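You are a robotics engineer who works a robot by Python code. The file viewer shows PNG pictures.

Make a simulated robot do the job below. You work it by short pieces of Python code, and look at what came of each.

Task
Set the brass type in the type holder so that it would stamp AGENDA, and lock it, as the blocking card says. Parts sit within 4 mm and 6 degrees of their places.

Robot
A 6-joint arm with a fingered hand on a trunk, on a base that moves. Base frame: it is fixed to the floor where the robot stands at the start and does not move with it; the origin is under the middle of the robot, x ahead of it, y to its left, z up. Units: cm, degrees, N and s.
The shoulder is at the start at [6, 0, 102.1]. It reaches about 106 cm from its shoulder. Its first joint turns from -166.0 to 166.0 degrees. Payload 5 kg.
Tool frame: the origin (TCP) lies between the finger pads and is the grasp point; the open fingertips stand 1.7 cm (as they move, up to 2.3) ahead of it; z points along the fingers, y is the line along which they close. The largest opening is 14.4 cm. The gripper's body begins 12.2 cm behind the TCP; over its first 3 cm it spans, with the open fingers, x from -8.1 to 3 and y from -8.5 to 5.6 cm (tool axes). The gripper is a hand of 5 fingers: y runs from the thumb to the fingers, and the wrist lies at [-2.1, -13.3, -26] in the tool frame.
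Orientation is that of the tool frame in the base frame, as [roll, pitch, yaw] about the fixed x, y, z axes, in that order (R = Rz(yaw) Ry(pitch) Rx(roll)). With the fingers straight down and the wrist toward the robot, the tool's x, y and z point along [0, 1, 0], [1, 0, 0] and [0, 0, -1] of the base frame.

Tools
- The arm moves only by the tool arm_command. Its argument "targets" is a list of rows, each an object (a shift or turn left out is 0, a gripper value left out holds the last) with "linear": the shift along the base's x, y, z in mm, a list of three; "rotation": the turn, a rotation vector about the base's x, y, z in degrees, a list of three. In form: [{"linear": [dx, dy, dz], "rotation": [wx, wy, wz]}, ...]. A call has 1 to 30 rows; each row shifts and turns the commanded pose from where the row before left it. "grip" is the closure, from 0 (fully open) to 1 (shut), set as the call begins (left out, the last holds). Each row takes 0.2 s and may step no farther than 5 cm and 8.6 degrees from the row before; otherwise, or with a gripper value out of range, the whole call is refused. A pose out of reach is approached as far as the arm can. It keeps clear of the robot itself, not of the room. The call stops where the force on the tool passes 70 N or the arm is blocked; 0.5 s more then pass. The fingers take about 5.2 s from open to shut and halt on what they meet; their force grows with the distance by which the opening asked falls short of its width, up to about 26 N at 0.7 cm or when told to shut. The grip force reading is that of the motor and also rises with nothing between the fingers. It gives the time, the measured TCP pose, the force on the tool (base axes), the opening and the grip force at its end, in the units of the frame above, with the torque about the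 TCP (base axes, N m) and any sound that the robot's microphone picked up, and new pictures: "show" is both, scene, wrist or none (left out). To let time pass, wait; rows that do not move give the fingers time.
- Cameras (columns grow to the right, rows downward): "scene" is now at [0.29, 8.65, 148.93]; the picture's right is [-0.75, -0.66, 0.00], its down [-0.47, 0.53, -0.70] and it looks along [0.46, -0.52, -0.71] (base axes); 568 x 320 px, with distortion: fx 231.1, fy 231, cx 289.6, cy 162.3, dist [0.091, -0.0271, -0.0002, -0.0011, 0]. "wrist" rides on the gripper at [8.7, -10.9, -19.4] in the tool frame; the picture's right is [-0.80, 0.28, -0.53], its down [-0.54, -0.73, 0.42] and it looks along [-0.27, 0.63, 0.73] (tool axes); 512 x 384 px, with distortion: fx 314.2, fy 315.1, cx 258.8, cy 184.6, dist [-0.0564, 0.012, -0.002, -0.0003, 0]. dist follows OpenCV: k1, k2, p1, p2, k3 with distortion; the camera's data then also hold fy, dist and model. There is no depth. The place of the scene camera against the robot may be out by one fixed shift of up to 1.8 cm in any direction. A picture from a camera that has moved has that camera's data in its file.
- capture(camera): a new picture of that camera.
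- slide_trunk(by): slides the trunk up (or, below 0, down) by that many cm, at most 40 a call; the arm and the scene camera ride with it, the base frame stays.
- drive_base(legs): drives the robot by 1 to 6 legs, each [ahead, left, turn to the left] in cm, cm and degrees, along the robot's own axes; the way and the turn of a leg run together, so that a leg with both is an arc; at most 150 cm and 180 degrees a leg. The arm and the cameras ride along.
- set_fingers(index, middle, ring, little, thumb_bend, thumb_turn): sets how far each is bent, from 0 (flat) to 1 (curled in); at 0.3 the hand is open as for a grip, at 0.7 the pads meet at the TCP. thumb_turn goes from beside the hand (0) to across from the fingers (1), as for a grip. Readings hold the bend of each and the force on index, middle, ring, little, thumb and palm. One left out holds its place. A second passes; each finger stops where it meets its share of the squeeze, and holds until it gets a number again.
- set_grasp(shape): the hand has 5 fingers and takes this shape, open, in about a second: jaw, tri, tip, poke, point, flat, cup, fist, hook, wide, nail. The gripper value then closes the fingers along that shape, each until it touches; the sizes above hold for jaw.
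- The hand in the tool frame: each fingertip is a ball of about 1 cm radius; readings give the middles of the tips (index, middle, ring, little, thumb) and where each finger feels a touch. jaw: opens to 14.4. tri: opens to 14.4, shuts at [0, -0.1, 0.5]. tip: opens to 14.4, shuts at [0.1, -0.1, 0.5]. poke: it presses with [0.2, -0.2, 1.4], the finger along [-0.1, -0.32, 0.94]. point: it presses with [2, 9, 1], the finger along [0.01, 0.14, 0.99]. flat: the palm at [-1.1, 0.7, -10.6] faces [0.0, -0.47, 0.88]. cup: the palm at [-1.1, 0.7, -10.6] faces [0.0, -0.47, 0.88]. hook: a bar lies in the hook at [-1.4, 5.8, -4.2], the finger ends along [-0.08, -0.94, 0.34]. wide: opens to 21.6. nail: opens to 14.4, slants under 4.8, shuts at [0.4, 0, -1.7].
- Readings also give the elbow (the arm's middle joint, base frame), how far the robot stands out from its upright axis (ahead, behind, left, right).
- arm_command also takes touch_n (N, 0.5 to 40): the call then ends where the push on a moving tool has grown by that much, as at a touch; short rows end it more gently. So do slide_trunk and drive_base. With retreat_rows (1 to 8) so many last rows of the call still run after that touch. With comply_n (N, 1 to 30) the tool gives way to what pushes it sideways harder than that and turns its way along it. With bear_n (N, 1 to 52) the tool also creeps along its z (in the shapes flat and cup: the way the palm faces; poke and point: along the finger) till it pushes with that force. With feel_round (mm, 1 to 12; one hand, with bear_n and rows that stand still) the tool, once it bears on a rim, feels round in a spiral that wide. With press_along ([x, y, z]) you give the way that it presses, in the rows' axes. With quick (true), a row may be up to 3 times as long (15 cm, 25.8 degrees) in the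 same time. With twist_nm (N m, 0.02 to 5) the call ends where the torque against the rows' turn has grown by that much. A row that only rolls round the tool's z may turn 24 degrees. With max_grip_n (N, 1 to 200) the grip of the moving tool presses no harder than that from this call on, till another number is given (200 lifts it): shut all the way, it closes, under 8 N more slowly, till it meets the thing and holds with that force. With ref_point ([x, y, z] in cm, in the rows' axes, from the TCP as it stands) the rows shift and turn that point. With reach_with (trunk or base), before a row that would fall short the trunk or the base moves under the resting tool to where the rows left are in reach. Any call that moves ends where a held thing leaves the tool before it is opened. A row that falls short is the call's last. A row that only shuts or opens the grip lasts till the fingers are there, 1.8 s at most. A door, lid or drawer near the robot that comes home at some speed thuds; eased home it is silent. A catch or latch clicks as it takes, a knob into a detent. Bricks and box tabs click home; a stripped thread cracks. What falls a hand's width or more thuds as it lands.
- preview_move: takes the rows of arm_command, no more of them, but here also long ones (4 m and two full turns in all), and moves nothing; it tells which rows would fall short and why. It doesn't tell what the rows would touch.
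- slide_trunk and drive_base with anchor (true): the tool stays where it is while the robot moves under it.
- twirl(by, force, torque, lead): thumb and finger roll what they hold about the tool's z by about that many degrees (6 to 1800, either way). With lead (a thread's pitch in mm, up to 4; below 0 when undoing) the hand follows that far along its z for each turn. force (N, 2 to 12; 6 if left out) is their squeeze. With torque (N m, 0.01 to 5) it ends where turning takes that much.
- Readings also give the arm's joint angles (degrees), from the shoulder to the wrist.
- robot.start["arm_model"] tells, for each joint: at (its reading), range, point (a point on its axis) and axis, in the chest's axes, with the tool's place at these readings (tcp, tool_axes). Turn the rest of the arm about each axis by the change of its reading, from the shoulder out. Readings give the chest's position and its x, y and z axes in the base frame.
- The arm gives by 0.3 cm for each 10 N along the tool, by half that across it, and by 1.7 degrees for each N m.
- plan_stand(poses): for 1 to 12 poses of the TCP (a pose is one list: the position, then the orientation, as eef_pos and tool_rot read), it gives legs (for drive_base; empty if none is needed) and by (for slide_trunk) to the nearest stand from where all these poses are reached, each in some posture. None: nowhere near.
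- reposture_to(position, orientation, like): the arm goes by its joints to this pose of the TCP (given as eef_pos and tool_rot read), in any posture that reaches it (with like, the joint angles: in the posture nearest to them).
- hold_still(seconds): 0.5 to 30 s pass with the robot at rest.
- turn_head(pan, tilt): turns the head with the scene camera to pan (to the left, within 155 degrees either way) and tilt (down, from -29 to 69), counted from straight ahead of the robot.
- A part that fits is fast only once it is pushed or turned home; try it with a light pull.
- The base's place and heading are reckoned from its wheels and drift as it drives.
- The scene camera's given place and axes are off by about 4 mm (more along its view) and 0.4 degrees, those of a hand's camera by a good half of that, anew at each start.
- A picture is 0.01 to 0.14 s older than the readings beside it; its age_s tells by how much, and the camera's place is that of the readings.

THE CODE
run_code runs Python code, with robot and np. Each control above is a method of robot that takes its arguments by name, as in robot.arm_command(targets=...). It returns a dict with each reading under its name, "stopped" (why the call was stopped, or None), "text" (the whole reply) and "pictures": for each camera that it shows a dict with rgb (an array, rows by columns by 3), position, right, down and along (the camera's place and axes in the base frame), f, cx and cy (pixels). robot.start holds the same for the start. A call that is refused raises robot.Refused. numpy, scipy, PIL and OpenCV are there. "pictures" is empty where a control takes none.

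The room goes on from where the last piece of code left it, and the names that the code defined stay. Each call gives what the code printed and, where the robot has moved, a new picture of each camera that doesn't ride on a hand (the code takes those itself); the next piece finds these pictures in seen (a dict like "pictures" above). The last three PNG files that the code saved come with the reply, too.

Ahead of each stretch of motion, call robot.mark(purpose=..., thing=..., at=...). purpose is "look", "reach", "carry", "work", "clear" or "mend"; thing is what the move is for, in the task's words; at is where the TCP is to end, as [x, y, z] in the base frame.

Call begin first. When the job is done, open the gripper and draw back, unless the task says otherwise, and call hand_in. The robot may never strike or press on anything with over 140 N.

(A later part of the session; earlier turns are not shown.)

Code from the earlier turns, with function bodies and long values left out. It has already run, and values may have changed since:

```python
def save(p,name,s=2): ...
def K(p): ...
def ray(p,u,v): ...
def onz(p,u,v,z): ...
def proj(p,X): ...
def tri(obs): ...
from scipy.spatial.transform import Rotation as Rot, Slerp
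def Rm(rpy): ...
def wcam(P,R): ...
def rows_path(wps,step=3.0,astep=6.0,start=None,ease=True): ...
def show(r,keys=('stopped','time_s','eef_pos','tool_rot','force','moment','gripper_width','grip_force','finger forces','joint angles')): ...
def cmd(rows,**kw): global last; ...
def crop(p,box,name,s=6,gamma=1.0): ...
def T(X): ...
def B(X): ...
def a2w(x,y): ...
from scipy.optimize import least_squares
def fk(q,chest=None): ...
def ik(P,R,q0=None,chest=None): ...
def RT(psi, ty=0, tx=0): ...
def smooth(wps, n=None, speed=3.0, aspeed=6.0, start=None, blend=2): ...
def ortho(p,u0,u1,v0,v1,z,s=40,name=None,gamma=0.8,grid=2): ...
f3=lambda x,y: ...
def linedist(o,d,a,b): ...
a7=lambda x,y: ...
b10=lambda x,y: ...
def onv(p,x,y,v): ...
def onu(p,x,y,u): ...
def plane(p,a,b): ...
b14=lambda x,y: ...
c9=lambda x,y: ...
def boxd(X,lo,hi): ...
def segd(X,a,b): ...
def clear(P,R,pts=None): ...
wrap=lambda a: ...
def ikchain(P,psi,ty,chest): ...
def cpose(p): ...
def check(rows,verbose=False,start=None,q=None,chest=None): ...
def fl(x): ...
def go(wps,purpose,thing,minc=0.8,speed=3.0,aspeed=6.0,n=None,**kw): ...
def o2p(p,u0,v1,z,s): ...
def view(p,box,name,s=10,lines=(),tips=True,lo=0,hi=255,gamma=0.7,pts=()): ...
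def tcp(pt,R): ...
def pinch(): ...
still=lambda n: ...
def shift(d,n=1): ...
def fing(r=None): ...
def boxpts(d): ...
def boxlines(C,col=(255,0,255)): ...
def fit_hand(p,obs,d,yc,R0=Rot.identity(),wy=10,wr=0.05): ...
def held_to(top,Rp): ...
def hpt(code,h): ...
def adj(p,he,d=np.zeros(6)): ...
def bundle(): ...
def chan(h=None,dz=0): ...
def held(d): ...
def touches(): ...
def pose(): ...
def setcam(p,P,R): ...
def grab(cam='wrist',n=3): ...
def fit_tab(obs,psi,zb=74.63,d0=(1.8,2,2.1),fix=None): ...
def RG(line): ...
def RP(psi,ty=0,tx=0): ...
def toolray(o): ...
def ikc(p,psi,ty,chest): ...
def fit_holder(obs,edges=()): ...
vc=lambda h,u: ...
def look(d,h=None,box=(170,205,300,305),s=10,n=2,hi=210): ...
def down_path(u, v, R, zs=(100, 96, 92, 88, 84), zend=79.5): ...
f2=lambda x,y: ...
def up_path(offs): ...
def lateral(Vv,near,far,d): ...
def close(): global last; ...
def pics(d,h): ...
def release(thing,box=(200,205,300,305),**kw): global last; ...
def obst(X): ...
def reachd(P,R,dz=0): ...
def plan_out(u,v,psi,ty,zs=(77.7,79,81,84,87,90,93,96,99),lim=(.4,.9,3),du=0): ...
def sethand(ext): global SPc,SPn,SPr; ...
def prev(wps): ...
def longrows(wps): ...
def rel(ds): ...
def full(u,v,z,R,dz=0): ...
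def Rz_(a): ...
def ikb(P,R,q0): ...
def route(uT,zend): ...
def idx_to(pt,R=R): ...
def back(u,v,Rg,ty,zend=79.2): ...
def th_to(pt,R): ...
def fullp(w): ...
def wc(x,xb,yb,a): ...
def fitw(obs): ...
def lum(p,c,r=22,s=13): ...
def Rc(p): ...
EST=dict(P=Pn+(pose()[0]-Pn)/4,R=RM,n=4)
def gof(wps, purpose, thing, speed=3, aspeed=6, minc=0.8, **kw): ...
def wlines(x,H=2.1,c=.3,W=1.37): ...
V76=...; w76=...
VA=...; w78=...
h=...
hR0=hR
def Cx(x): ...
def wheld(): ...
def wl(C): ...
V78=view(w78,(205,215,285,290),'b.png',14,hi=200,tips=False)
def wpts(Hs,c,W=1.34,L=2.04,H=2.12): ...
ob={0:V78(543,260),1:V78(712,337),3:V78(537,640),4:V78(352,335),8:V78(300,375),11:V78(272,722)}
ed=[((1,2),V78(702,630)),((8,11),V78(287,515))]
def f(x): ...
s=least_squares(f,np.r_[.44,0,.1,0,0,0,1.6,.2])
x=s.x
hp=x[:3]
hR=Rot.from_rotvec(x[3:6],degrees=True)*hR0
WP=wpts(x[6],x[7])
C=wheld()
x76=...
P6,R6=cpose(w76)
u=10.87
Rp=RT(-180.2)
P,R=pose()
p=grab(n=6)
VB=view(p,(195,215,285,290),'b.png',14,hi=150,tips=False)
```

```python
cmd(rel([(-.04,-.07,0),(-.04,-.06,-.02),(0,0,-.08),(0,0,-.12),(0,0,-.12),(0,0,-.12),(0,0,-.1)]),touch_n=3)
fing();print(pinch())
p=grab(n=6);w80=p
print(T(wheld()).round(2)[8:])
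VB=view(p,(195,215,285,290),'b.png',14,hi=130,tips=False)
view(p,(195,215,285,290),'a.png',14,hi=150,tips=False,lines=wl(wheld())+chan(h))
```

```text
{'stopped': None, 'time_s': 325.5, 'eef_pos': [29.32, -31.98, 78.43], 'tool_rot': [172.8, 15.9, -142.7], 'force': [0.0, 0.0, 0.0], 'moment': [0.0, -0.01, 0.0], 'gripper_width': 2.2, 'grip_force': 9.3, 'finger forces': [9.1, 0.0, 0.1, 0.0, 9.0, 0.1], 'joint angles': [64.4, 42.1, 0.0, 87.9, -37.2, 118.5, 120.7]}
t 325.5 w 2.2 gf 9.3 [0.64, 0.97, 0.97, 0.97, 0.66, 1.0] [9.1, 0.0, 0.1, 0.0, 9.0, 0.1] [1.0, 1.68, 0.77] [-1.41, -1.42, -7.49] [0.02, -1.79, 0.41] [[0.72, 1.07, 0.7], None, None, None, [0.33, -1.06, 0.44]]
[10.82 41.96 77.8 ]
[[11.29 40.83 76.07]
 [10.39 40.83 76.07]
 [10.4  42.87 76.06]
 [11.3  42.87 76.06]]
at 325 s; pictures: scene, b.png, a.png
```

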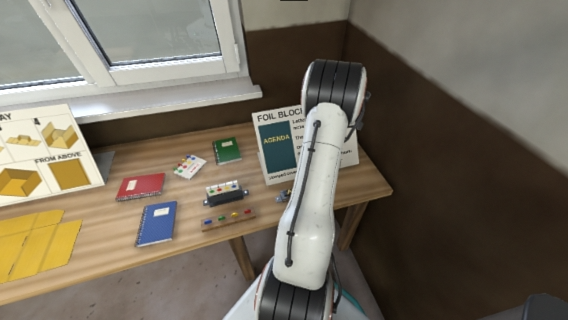

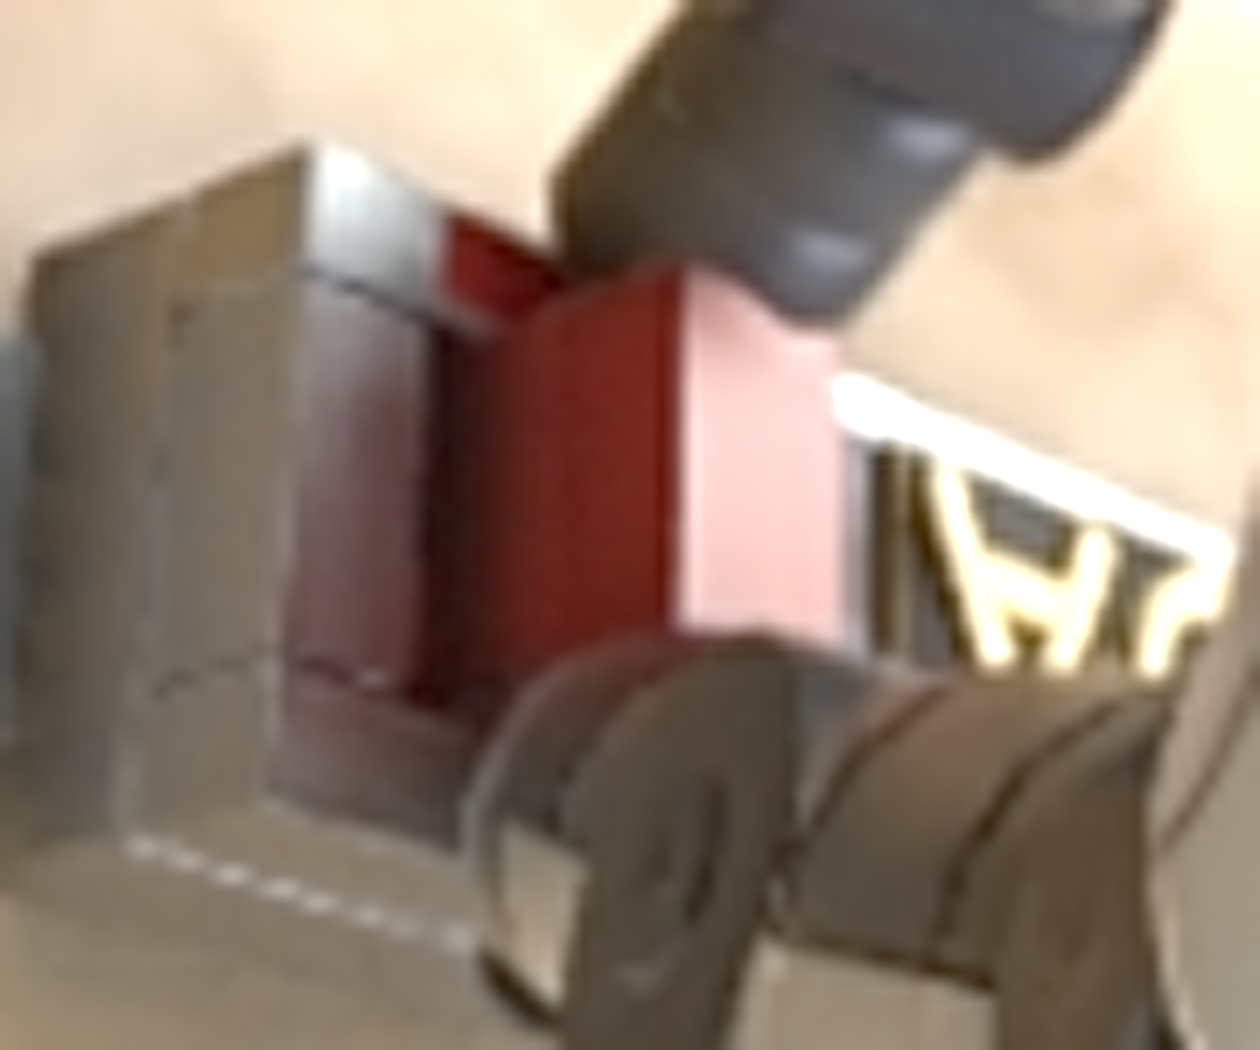

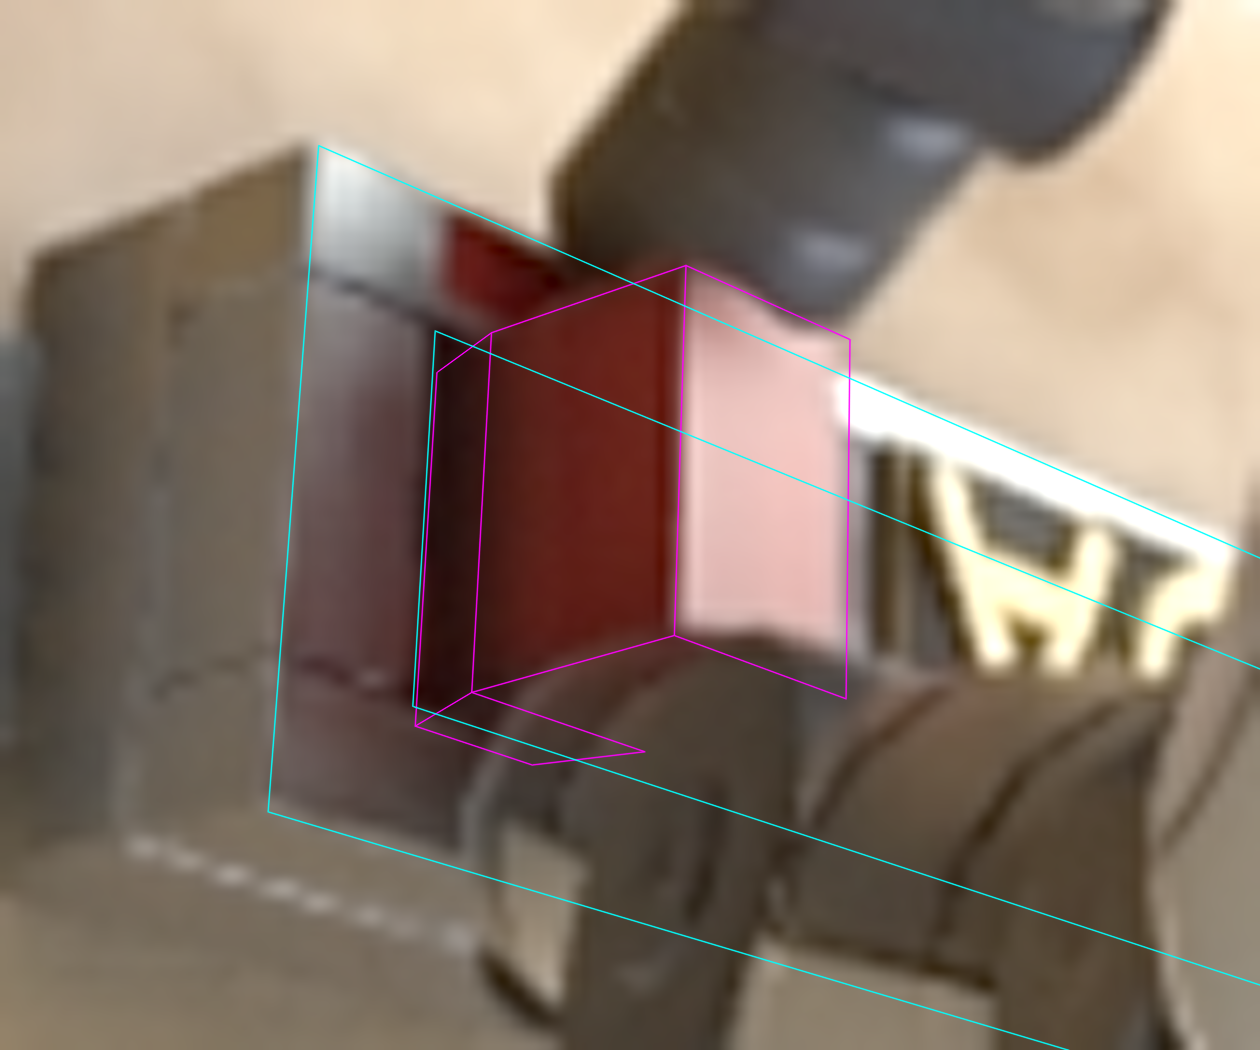

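```python
robot.mark(purpose='clear',thing='red wedge',at=fl(pose()[0]))
last=robot.set_fingers(index=0.59,thumb_bend=0.63);fing();touches()
print([k for k in last if k not in('pictures','text')])
p=grab(n=6);w81=p
VB=view(p,(200,220,290,290),'a.png',14,hi=170,tips=False)
ortho(p,3,13,39,44.5,77.32,125,'b.png',gamma=.55,grid=1)
P,R=pose();print([T(P+R.apply(t)).round(2) for t in p['tips'][[0,4]]],last['force'])
```

```text
t 326.7 w 4.21 gf 0.1 [0.57, 0.97, 0.97, 0.97, 0.63, 1.0] [0.0, 0.0, 0.0, 0.1, 0.1, 0.1] [0.84, 3.18, 0.84] [-1.41, -1.42, -7.49] [0.0, -2.48, 0.45] None
touch at []
['stopped', 'time_s', 'eef_pos', 'tool_rot', 'force', 'mean force', 'moment', 'gripper_width', 'grip_force', 'shape', 'bend', 'finger forces', 'fingertips', 'joint angles', 'elbow', 'trunk travel left (down, up)', 'robot x, y, heading', 'stands out', 'chest position', 'chest axes', 'head pan, tilt']
[array([10.06, 38.78, 77.77]), array([11.09, 44.42, 77.7 ])] [-0.5, 0.2, 0.2]
at 327 s; pictures: scene, a.png, b.png
```

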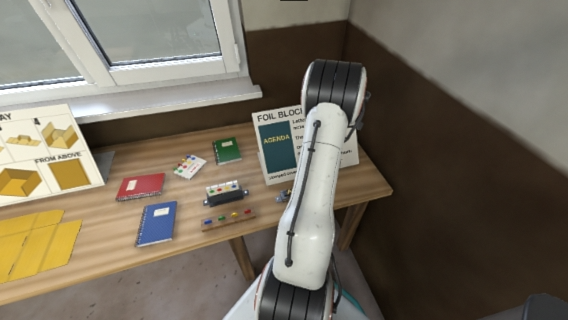

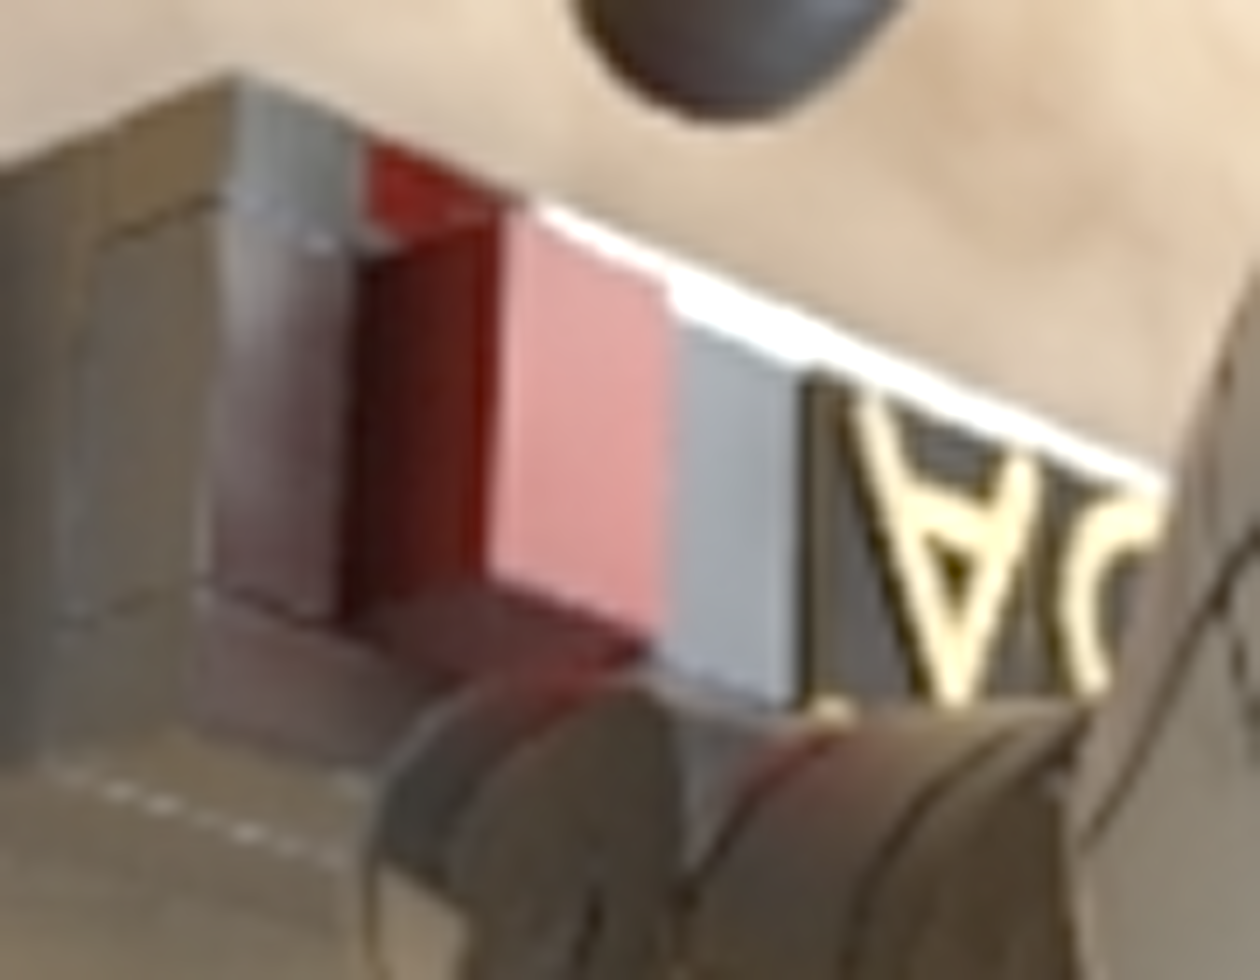

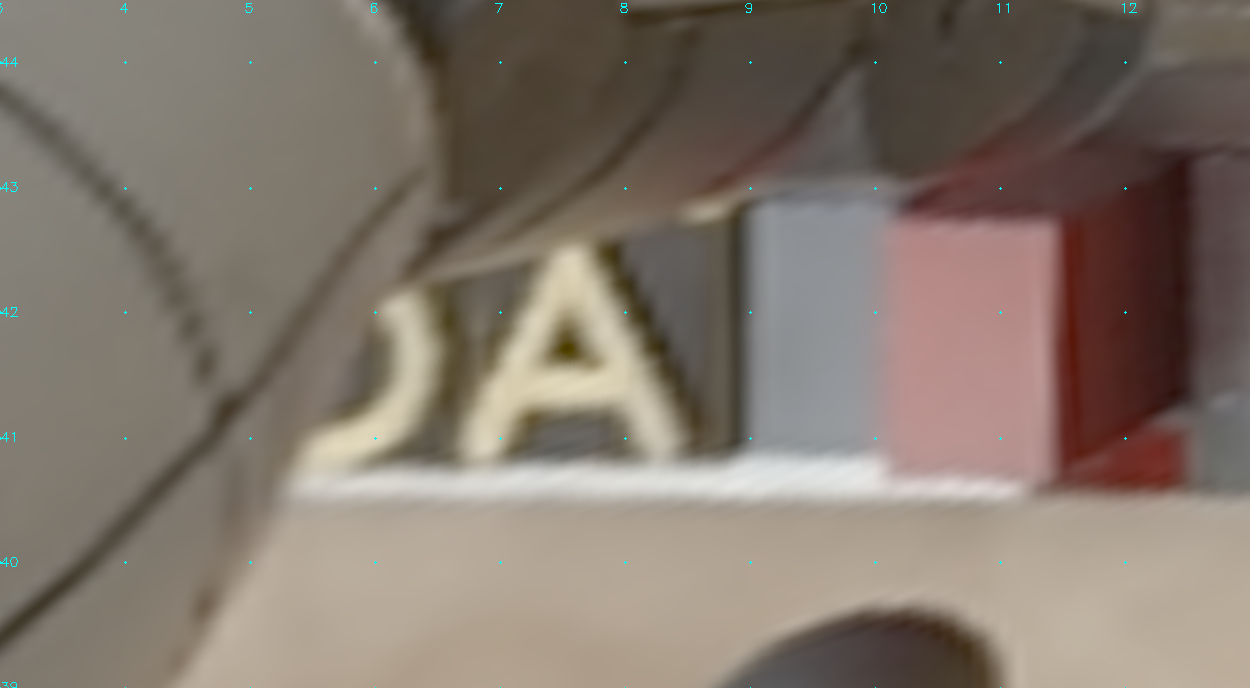

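```python
for zz in(77.3,77.5,77.7): print(zz,[T(onz(*VB(*q),zz)).round(2)[:2].tolist() for q in((503,205),(672,285),(660,640),(487,572))])
print('rim',[T(onz(*VB(*q),76.38)).round(2)[:2].tolist() for q in((358,255),(335,632))],'S2',[T(onz(*VB(*q),77.18)).round(2)[:2].tolist() for q in((805,365),(790,705))])
RPp=RP(-184,-4,0);NI=np.array([.84,3.18,.84])+[0,.15,1.33]
def nail_to(pt,R=RPp): return (np.array(pt,float)-T(R.apply(NI)),R)
P,R=pose();EST.update(P=P,R=R,n=1)
r=gof([(T(P)+[0,0,2.0],R),nail_to((10.92,41.82,78.7)),nail_to((10.92,41.82,78.1))],'reach','red wedge',speed=.9,aspeed=3,touch_n=4,minc=1.3)
if r and last['stopped'] is None:
    r=gof([nail_to((10.92,41.82,77.3))],'reach','red wedge',speed=.12,touch_n=3,minc=1.0)
fing();touches()
p=grab(n=3);w82=p
VB=view(p,(195,175,295,265),'a.png',12,hi=190,tips=True)
```

```text
77.3 [[11.43, 40.63], [10.05, 40.67], [10.09, 42.75], [11.44, 42.71]]
77.5 [[11.63, 40.75], [10.26, 40.79], [10.3, 42.84], [11.64, 42.81]]
77.7 [[11.83, 40.87], [10.48, 40.91], [10.52, 42.94], [11.84, 42.9]]
rim [[11.63, 40.75], [11.64, 42.9]] S2 [[8.74, 40.74], [8.86, 42.81]]
rows 10 worst (3.2, 'card', 'tip', 9) end (3.2, 'card', 'tip') [ 59  39   0  87 -39 113 135]
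{'stopped': None, 'time_s': 329.6, 'eef_pos': [31.41, -34.45, 80.23], 'tool_rot': [178.0, 3.7, -142.2], 'force': [-1.3, 0.0, 0.5], 'moment': [0.04, 0.03, 0.0], 'gripper_width': 4.03, 'grip_force': 0.0, 'finger forces': [0.1, 0.0, 0.0, 0.0, 0.0, 0.1], 'joint angles': [59.4, 38.9, 0.0, 87.4, -38.7, 113.2, 134.8]}
read-cmd [ 0.07 -0.01  0.03]
rows 9 worst (2.8, 'card', 'tip', 6) end (2.8, 'card', 'tip') [ 59  40   0  87 -38 112 136]
{'stopped': None, 'time_s': 331.8, 'eef_pos': [31.48, -34.4, 79.39], 'tool_rot': [178.1, 3.8, -142.4], 'force': [-0.3, -0.3, 1.6], 'moment': [0.0, 0.06, 0.04], 'gripper_width': 4.0, 'grip_force': 0.4, 'finger forces': [1.3, 0.1, 0.0, 0.0, 0.0, 0.0], 'joint angles': [59.4, 39.7, 0.0, 87.5, -38.1, 111.9, 135.5]}
read-cmd [-0.01 -0.02 -0.04]
t 331.8 w 4.0 gf 0.4 [0.59, 0.97, 0.97, 0.97, 0.63, 1.0] [1.3, 0.1, 0.0, 0.0, 0.0, 0.0] [0.93, 2.97, 0.51] [-1.41, -1.42, -7.49] [0.0, -2.48, 0.45] [[1.36, 3.08, 1.78], None, None, None, None]
touch at [[11.5, 41.87, 77.61], None, None, None, None]
at 332 s; pictures: scene, a.png
```

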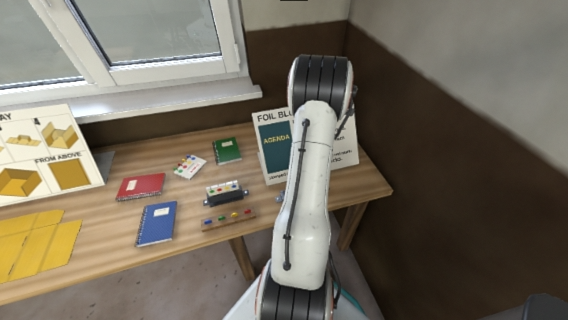

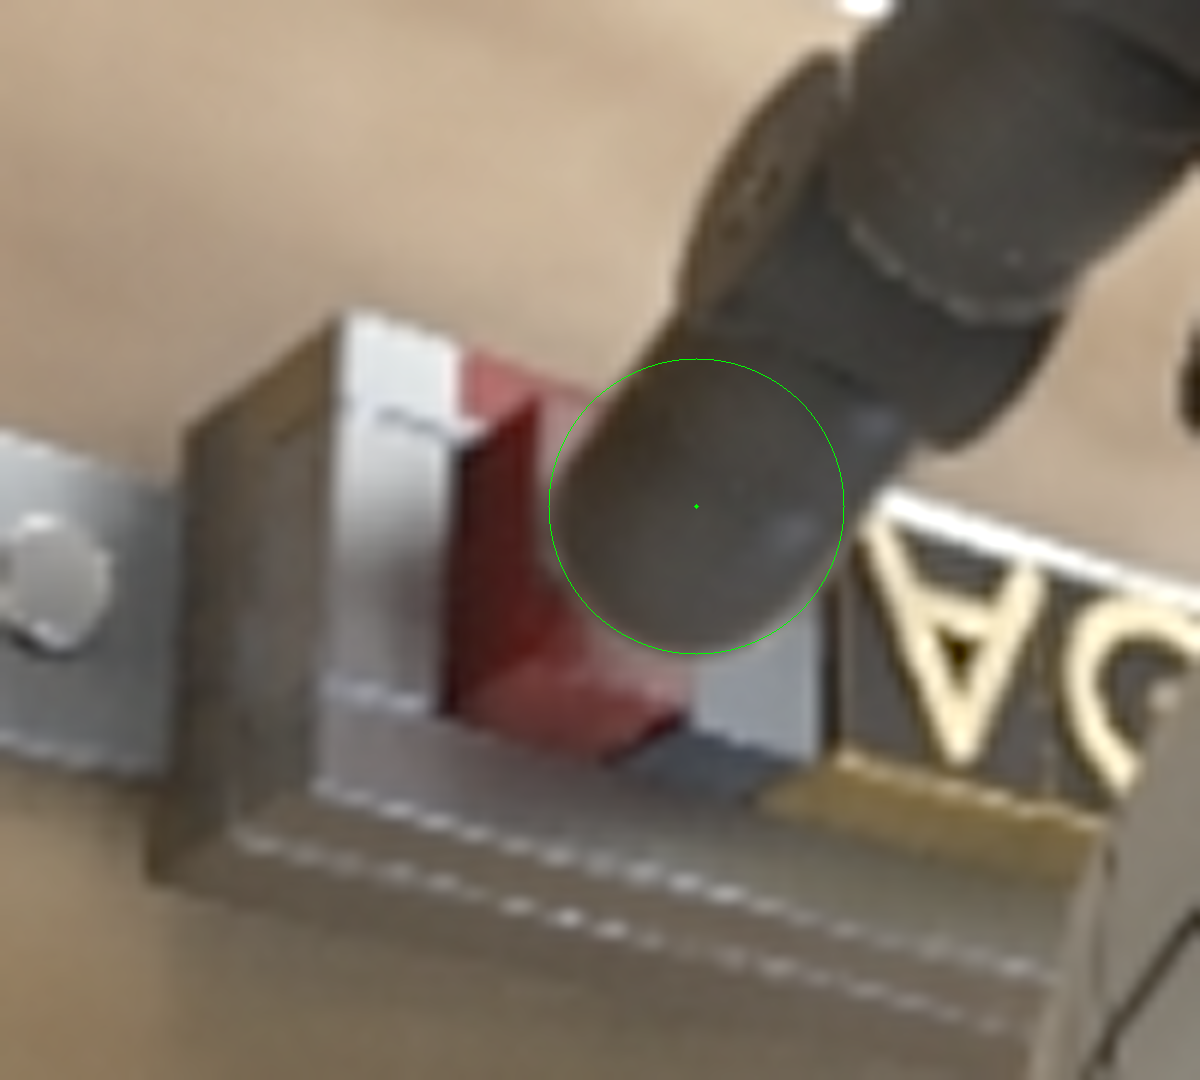

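```python
robot.mark(purpose='work',thing='red wedge',at=fl(pose()[0]+B([-.3,0,-.6])))
cmd(rel([(-.15,0,0.03),(-.15,0,0)]))
cmd(rel([(0,0,0)]*6),bear_n=15,press_along=[0,0,-1])
print(last['text']);touches()
p=grab(n=1);w83=p
VB=view(p,(195,175,295,265),'a.png',12,hi=190,tips=True)
```

```text
{'stopped': None, 'time_s': 332.5, 'eef_pos': [31.58, -34.26, 79.34], 'tool_rot': [178.2, 3.9, -142.2], 'force': [0.0, -0.1, -0.3], 'moment': [0.01, 0.02, 0.04], 'gripper_width': 4.0, 'grip_force': 0.1, 'finger forces': [0.0, 0.0, 0.0, 0.0, 0.1, 0.0], 'joint angles': [59.1, 39.4, 0.0, 87.9, -37.8, 111.8, 135.8]}
{'stopped': None, 'time_s': 334.2, 'eef_pos': [31.63, -34.14, 79.15], 'tool_rot': [177.6, 3.4, -142.4], 'force': [-1.1, -2.1, 15.2], 'moment': [0.25, 0.37, 0.05], 'gripper_width': 3.98, 'grip_force': 6.4, 'finger forces': [14.7, 0.0, 0.0, 0.0, 0.0, 0.0], 'joint angles': [59.0, 40.2, 0.0, 87.2, -38.3, 112.5, 135.8]}
time_s: 334.2
eef_pos: [31.63, -34.14, 79.15]
tool_rot: [177.6, 3.4, -142.4]
force: [-1.1, -2.1, 15.2]
mean force: [-0.47, 0.6, 12.87]
moment: [0.25, 0.37, 0.05]
gripper_width: 3.98
grip_force: 6.4
shape: fingers
bend: [0.59, 0.97, 0.97, 0.97, 0.63, 1.0]
finger forces: [14.7, 0.0, 0.0, 0.0, 0.0, 0.0]
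fingertips: [[0.81, 2.84, 0.59], [-1.41, -1.42, -7.49], [-3.56, -1.75, -8.23], [-4.98, -1.7, -8.9], [0.0, -2.48, 0.45]]
touch: [[1.43, 2.97, 1.73], -, -, -, -]
joint angles: [59.0, 40.2, 0.0, 87.2, -38.3, 112.5, 135.8]
elbow: [22.87, -15.1, 126.8]
joints allow a turn about the tool's z of: [50.0, -360.0]
trunk travel left (down, up): [-43.0, 16.0]
robot x, y, heading: [3.68, 6.65, -0.1]
stands out: [43.5, 31.9, 31.9, 59.5]
chest position: [3.54, 6.92, 102.08]
chest axes: [[1.0, -0.0014, -0.0002], [0.0014, 1.0, 0.0007], [0.0002, -0.0007, 1.0]]
head pan, tilt: [-50.0, 47.9]
heard: snap
touch at [[11.41, 41.85, 77.49], None, None, None, None]
at 334 s; pictures: scene, a.png
```

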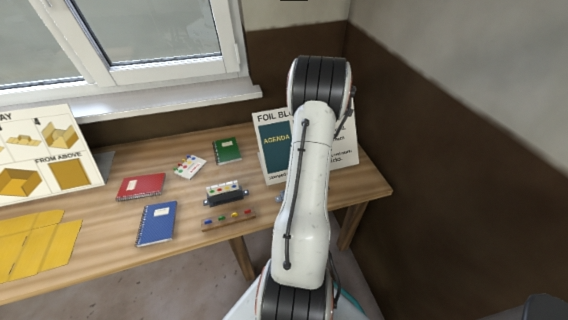

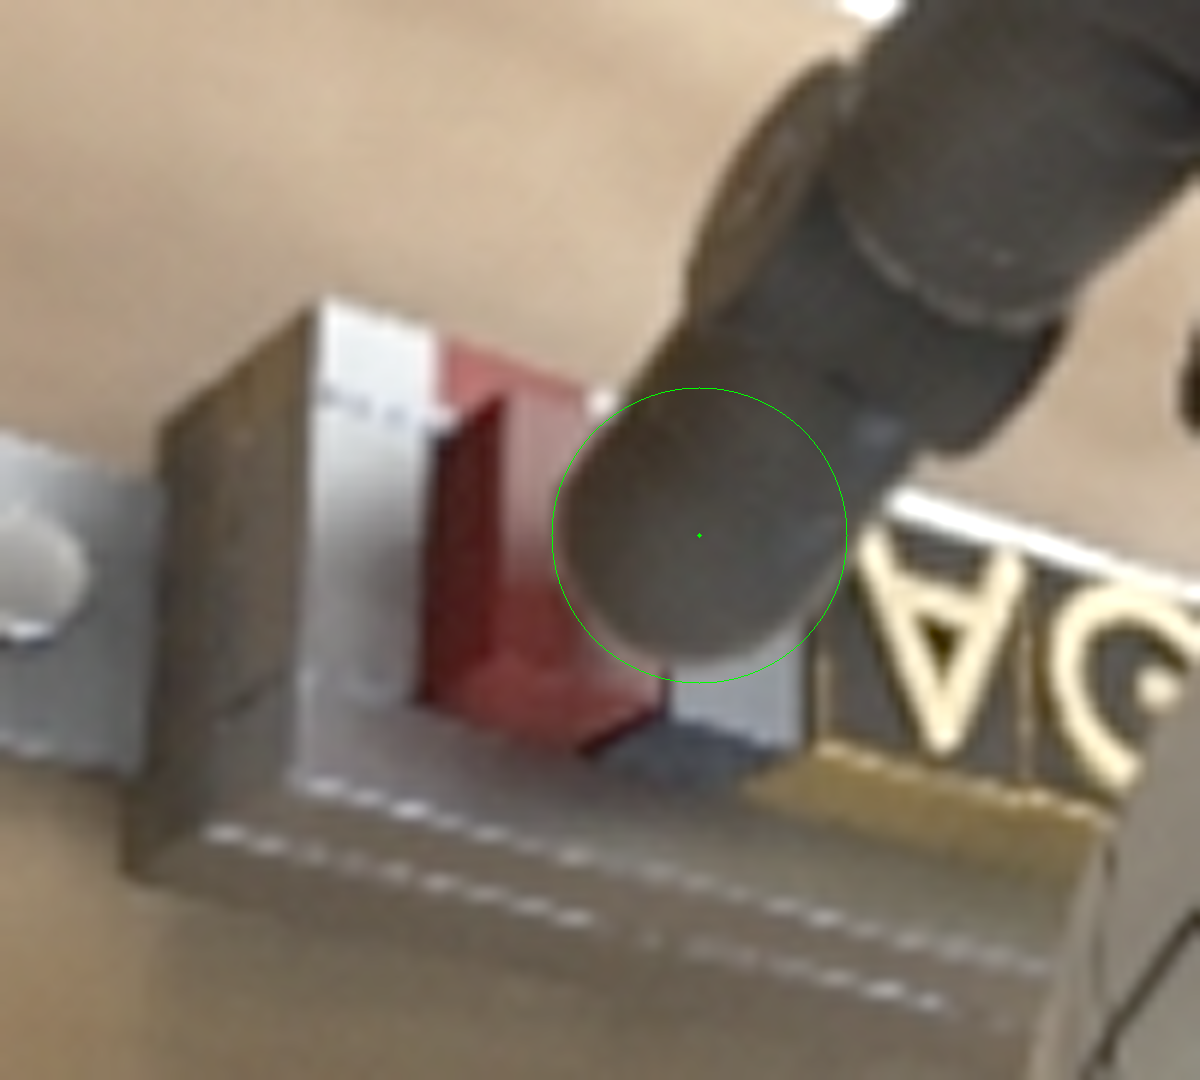

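```python
RQ=RP(-183,7,0)
P,R=pose();EST.update(P=P+[0,0,-.4],R=RPp,n=1)
r=gof([(T(P)+[0,0,.9],RPp),(tcp((10.95,41.9,79.5),RQ),RQ),(tcp((10.95,41.85,78.4),RQ),RQ)],'reach','red wedge',speed=.8,aspeed=3,minc=1.3)
fing();print(pinch())
p=grab(n=6);w84=p
Cw=B([10.93,41.82,77.42])+RT(-180).apply(boxpts((1.34,2.04,1.04)))
VB=view(p,(195,205,305,305),'a.png',11,hi=190,tips=True,lines=boxlines(Cw)+chan(h))
ortho(p,3,13,39,44.5,77.37,125,'b.png',gamma=.55,grid=1)
```

```text
rows 10 worst (2.8, 'card', 'tip', 0) end (5.4, 'card', 'tip') [ 55  33   0  99 -39 102 151]
{'stopped': None, 'time_s': 336.5, 'eef_pos': [29.29, -31.88, 78.72], 'tool_rot': [-178.9, -6.7, -141.7], 'force': [-0.2, -0.5, -0.3], 'moment': [0.01, 0.02, 0.02], 'gripper_width': 4.31, 'grip_force': 0.0, 'finger forces': [0.1, 0.1, 0.0, 0.0, 0.0, 0.0], 'joint angles': [55.0, 33.3, 0.0, 99.3, -38.5, 100.0, 151.3]}
read-cmd [ 0.07  0.04 -0.15]
t 336.5 w 4.31 gf 0.0 [0.57, 0.97, 0.97, 0.97, 0.63, 1.0] [0.1, 0.1, 0.0, 0.0, 0.0, 0.0] [0.93, 3.36, 0.65] [-1.41, -1.42, -7.49] [0.0, -2.48, 0.45] None
[11.02 41.88 78.25]
at 337 s; pictures: scene, a.png, b.png
```

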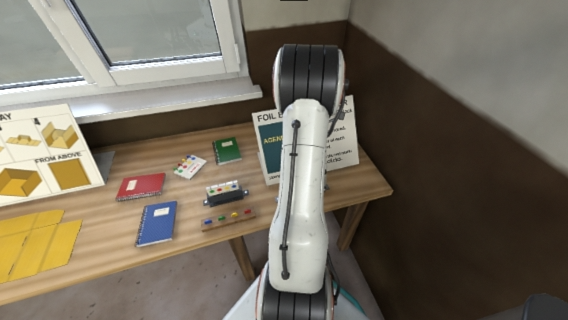

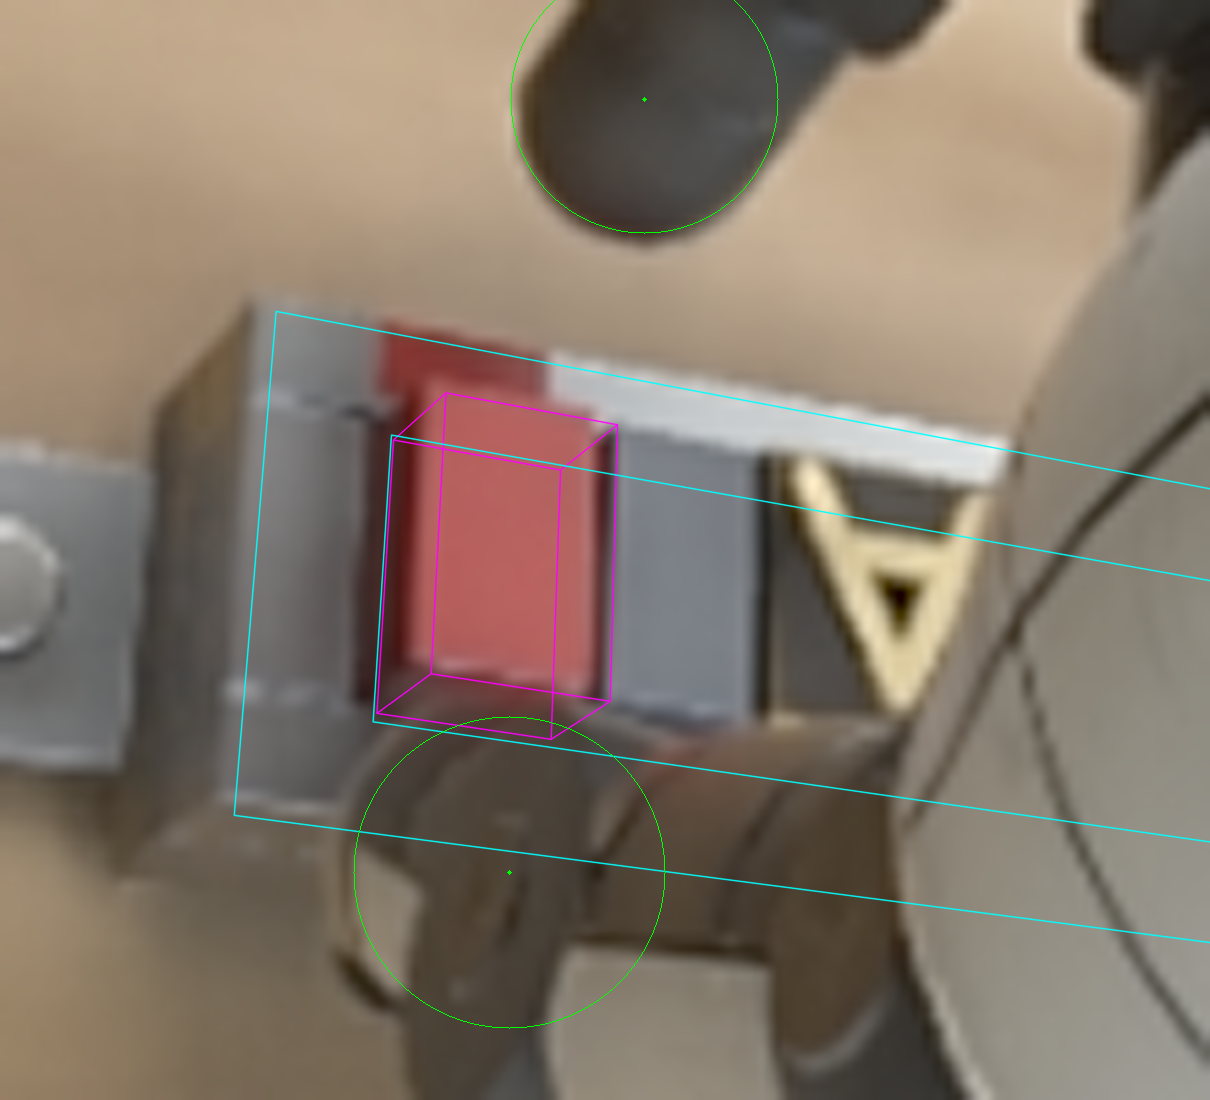

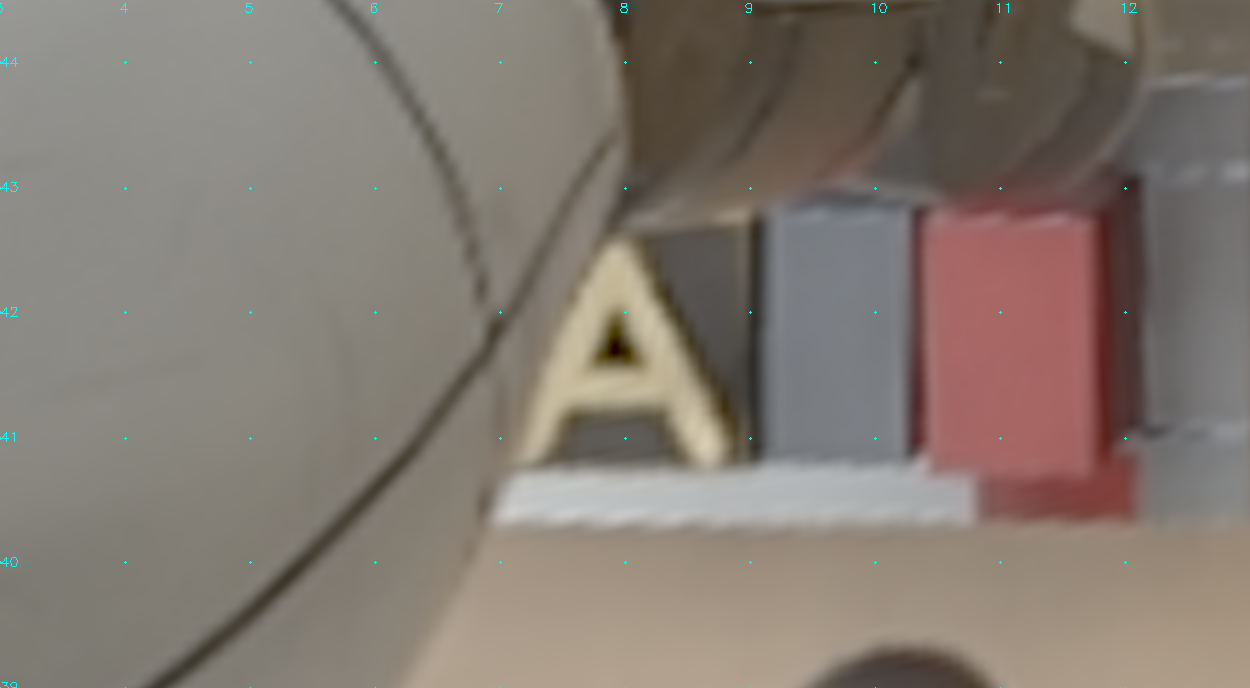

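```python
robot.mark(purpose='reach',thing='red wedge',at=fl(pose()[0]+B([.06,-.08,-.62])))
cmd(rel([(.03,-.04,-.15),(.03,-.04,-.2),(0,0,-.17),(0,0,-.1)]),touch_n=4);print(pinch())
last=robot.set_fingers(index=0.71,thumb_bend=0.66);fing()
if min(last['finger forces'][0],last['finger forces'][4])<3: last=robot.hold_still(seconds=0.7);fing()
touches();print(last['force'],last.get('mean force'))
p=grab(n=2);w85=p
view(p,(195,205,305,305),'a.png',10,hi=190,tips=False)
if min(last['finger forces'][0],last['finger forces'][4])>2:
    robot.mark(purpose='work',thing='red wedge',at=fl(pose()[0]+[0,0,.3]))
    cmd(rel([(0,0,.06)]*5+[(0,0,0)]*3),touch_n=3.5);fing();touches();print(last.get('mean force'),last.get('heard'))
    p=grab(n=2);w86=p
    view(p,(195,205,305,305),'b.png',10,hi=190,tips=False)
```

```text
{'stopped': None, 'time_s': 337.7, 'eef_pos': [29.13, -31.85, 77.96], 'tool_rot': [-178.9, -6.7, -141.6], 'force': [0.9, 0.0, -0.4], 'moment': [-0.06, 0.0, -0.01], 'gripper_width': 4.31, 'grip_force': 0.0, 'finger forces': [0.0, 0.1, 0.0, 0.1, 0.0, 0.0], 'joint angles': [55.1, 33.8, 0.0, 99.7, -38.0, 98.8, 151.8]}
[11.07 41.78 77.55]
t 339.0 w 2.4 gf 4.0 [0.63, 0.97, 0.97, 0.97, 0.65, 1.0] [3.3, 0.1, 0.0, 0.0, 4.0, 0.1] [0.93, 2.07, 0.78] [-1.41, -1.42, -7.49] [0.03, -1.79, 0.38] [[0.7, 1.28, 0.91], None, None, None, [0.32, -0.85, 0.48]]
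touch at [[10.91, 40.49, 77.18], None, None, None, [11.16, 42.64, 77.61]]
[0.9, -0.8, 2.0] [0.99, -1.06, 0.62]
{'stopped': None, 'time_s': 340.7, 'eef_pos': [29.18, -31.82, 78.32], 'tool_rot': [-178.9, -6.7, -141.7], 'force': [0.1, 0.5, 0.0], 'moment': [-0.02, 0.05, -0.04], 'gripper_width': 2.37, 'grip_force': 2.5, 'finger forces': [3.2, 0.0, 0.1, 0.1, 2.9, 0.0], 'joint angles': [55.1, 33.6, 0.0, 99.5, -38.2, 99.4, 151.5]}
t 340.7 w 2.37 gf 2.5 [0.64, 0.97, 0.97, 0.97, 0.67, 1.0] [3.2, 0.0, 0.1, 0.1, 2.9, 0.0] [0.88, 1.95, 0.68] [-1.41, -1.42, -7.49] [0.08, -1.91, 0.48] [[0.72, 1.05, 0.54], None, None, None, [0.32, -0.94, 0.58]]
touch at [[10.88, 40.7, 77.88], None, None, None, [11.13, 42.72, 77.83]]
[0.14, 0.44, -0.14] None
at 341 s; pictures: scene, a.png, b.png
```

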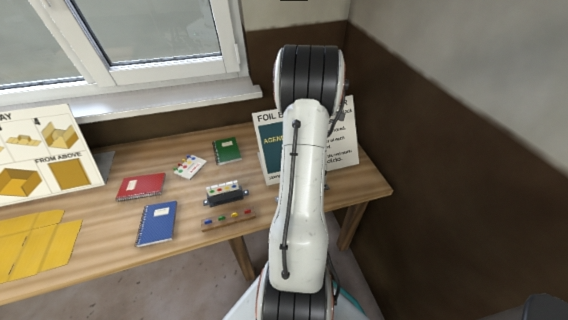

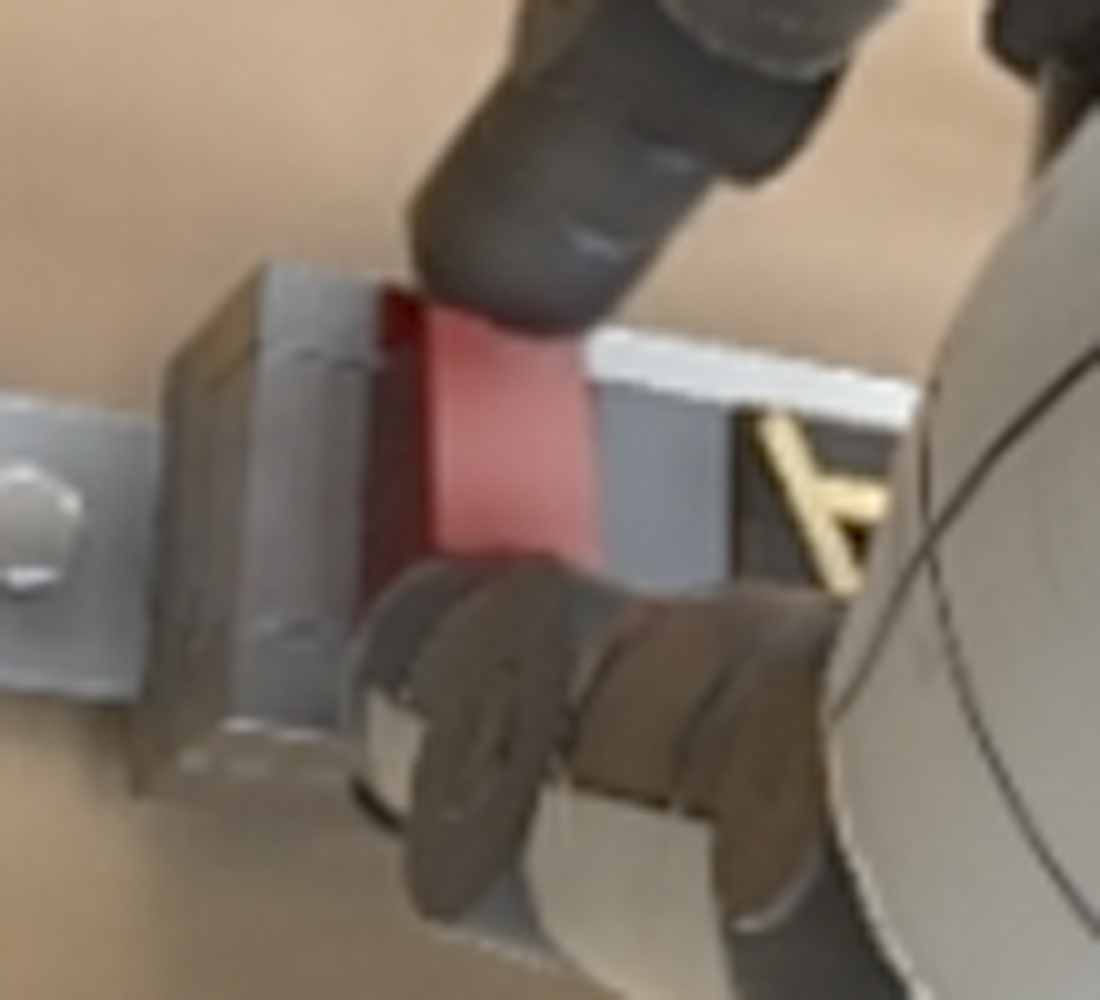

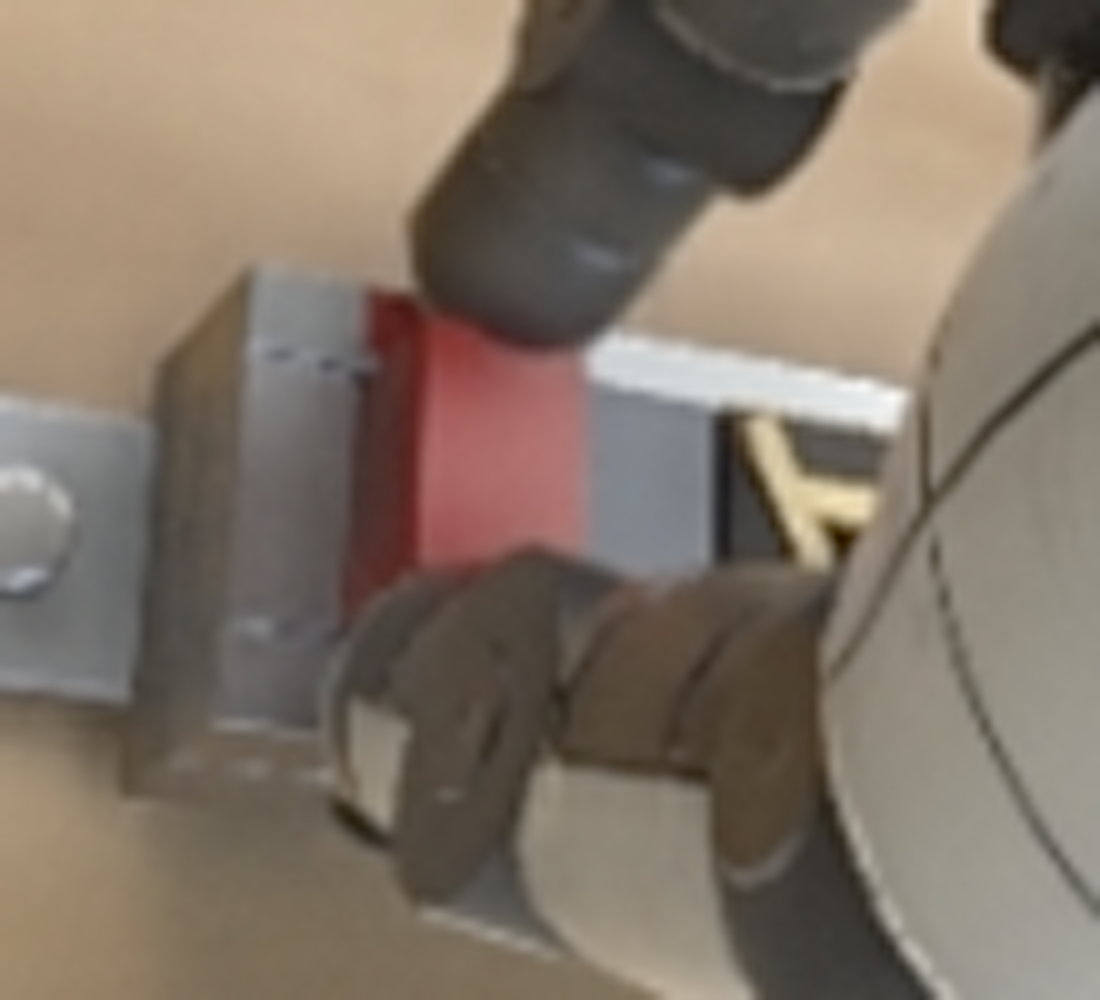

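```python
print(last['text'][-120:])
def rimview(p,name):
    c=np.round(proj(p,B(hpt('RiNit',h)))[0]).astype(int);return view(p,(c[0]-16,c[1]-16,c[0]+44,c[1]+39),name,18,hi=150,tips=False)
Va=rimview(w82,'a.png');Vb=rimview(w83,'b.png');Vc=rimview(w84,'c.png')
```

```text
2.07]
chest axes: [[1.0, -0.0014, -0.0005], [0.0014, 1.0, 0.0009], [0.0005, -0.0009, 1.0]]
head pan, tilt: [-50.0, 47.9]
at 341 s; pictures: a.png, b.png, c.png
```

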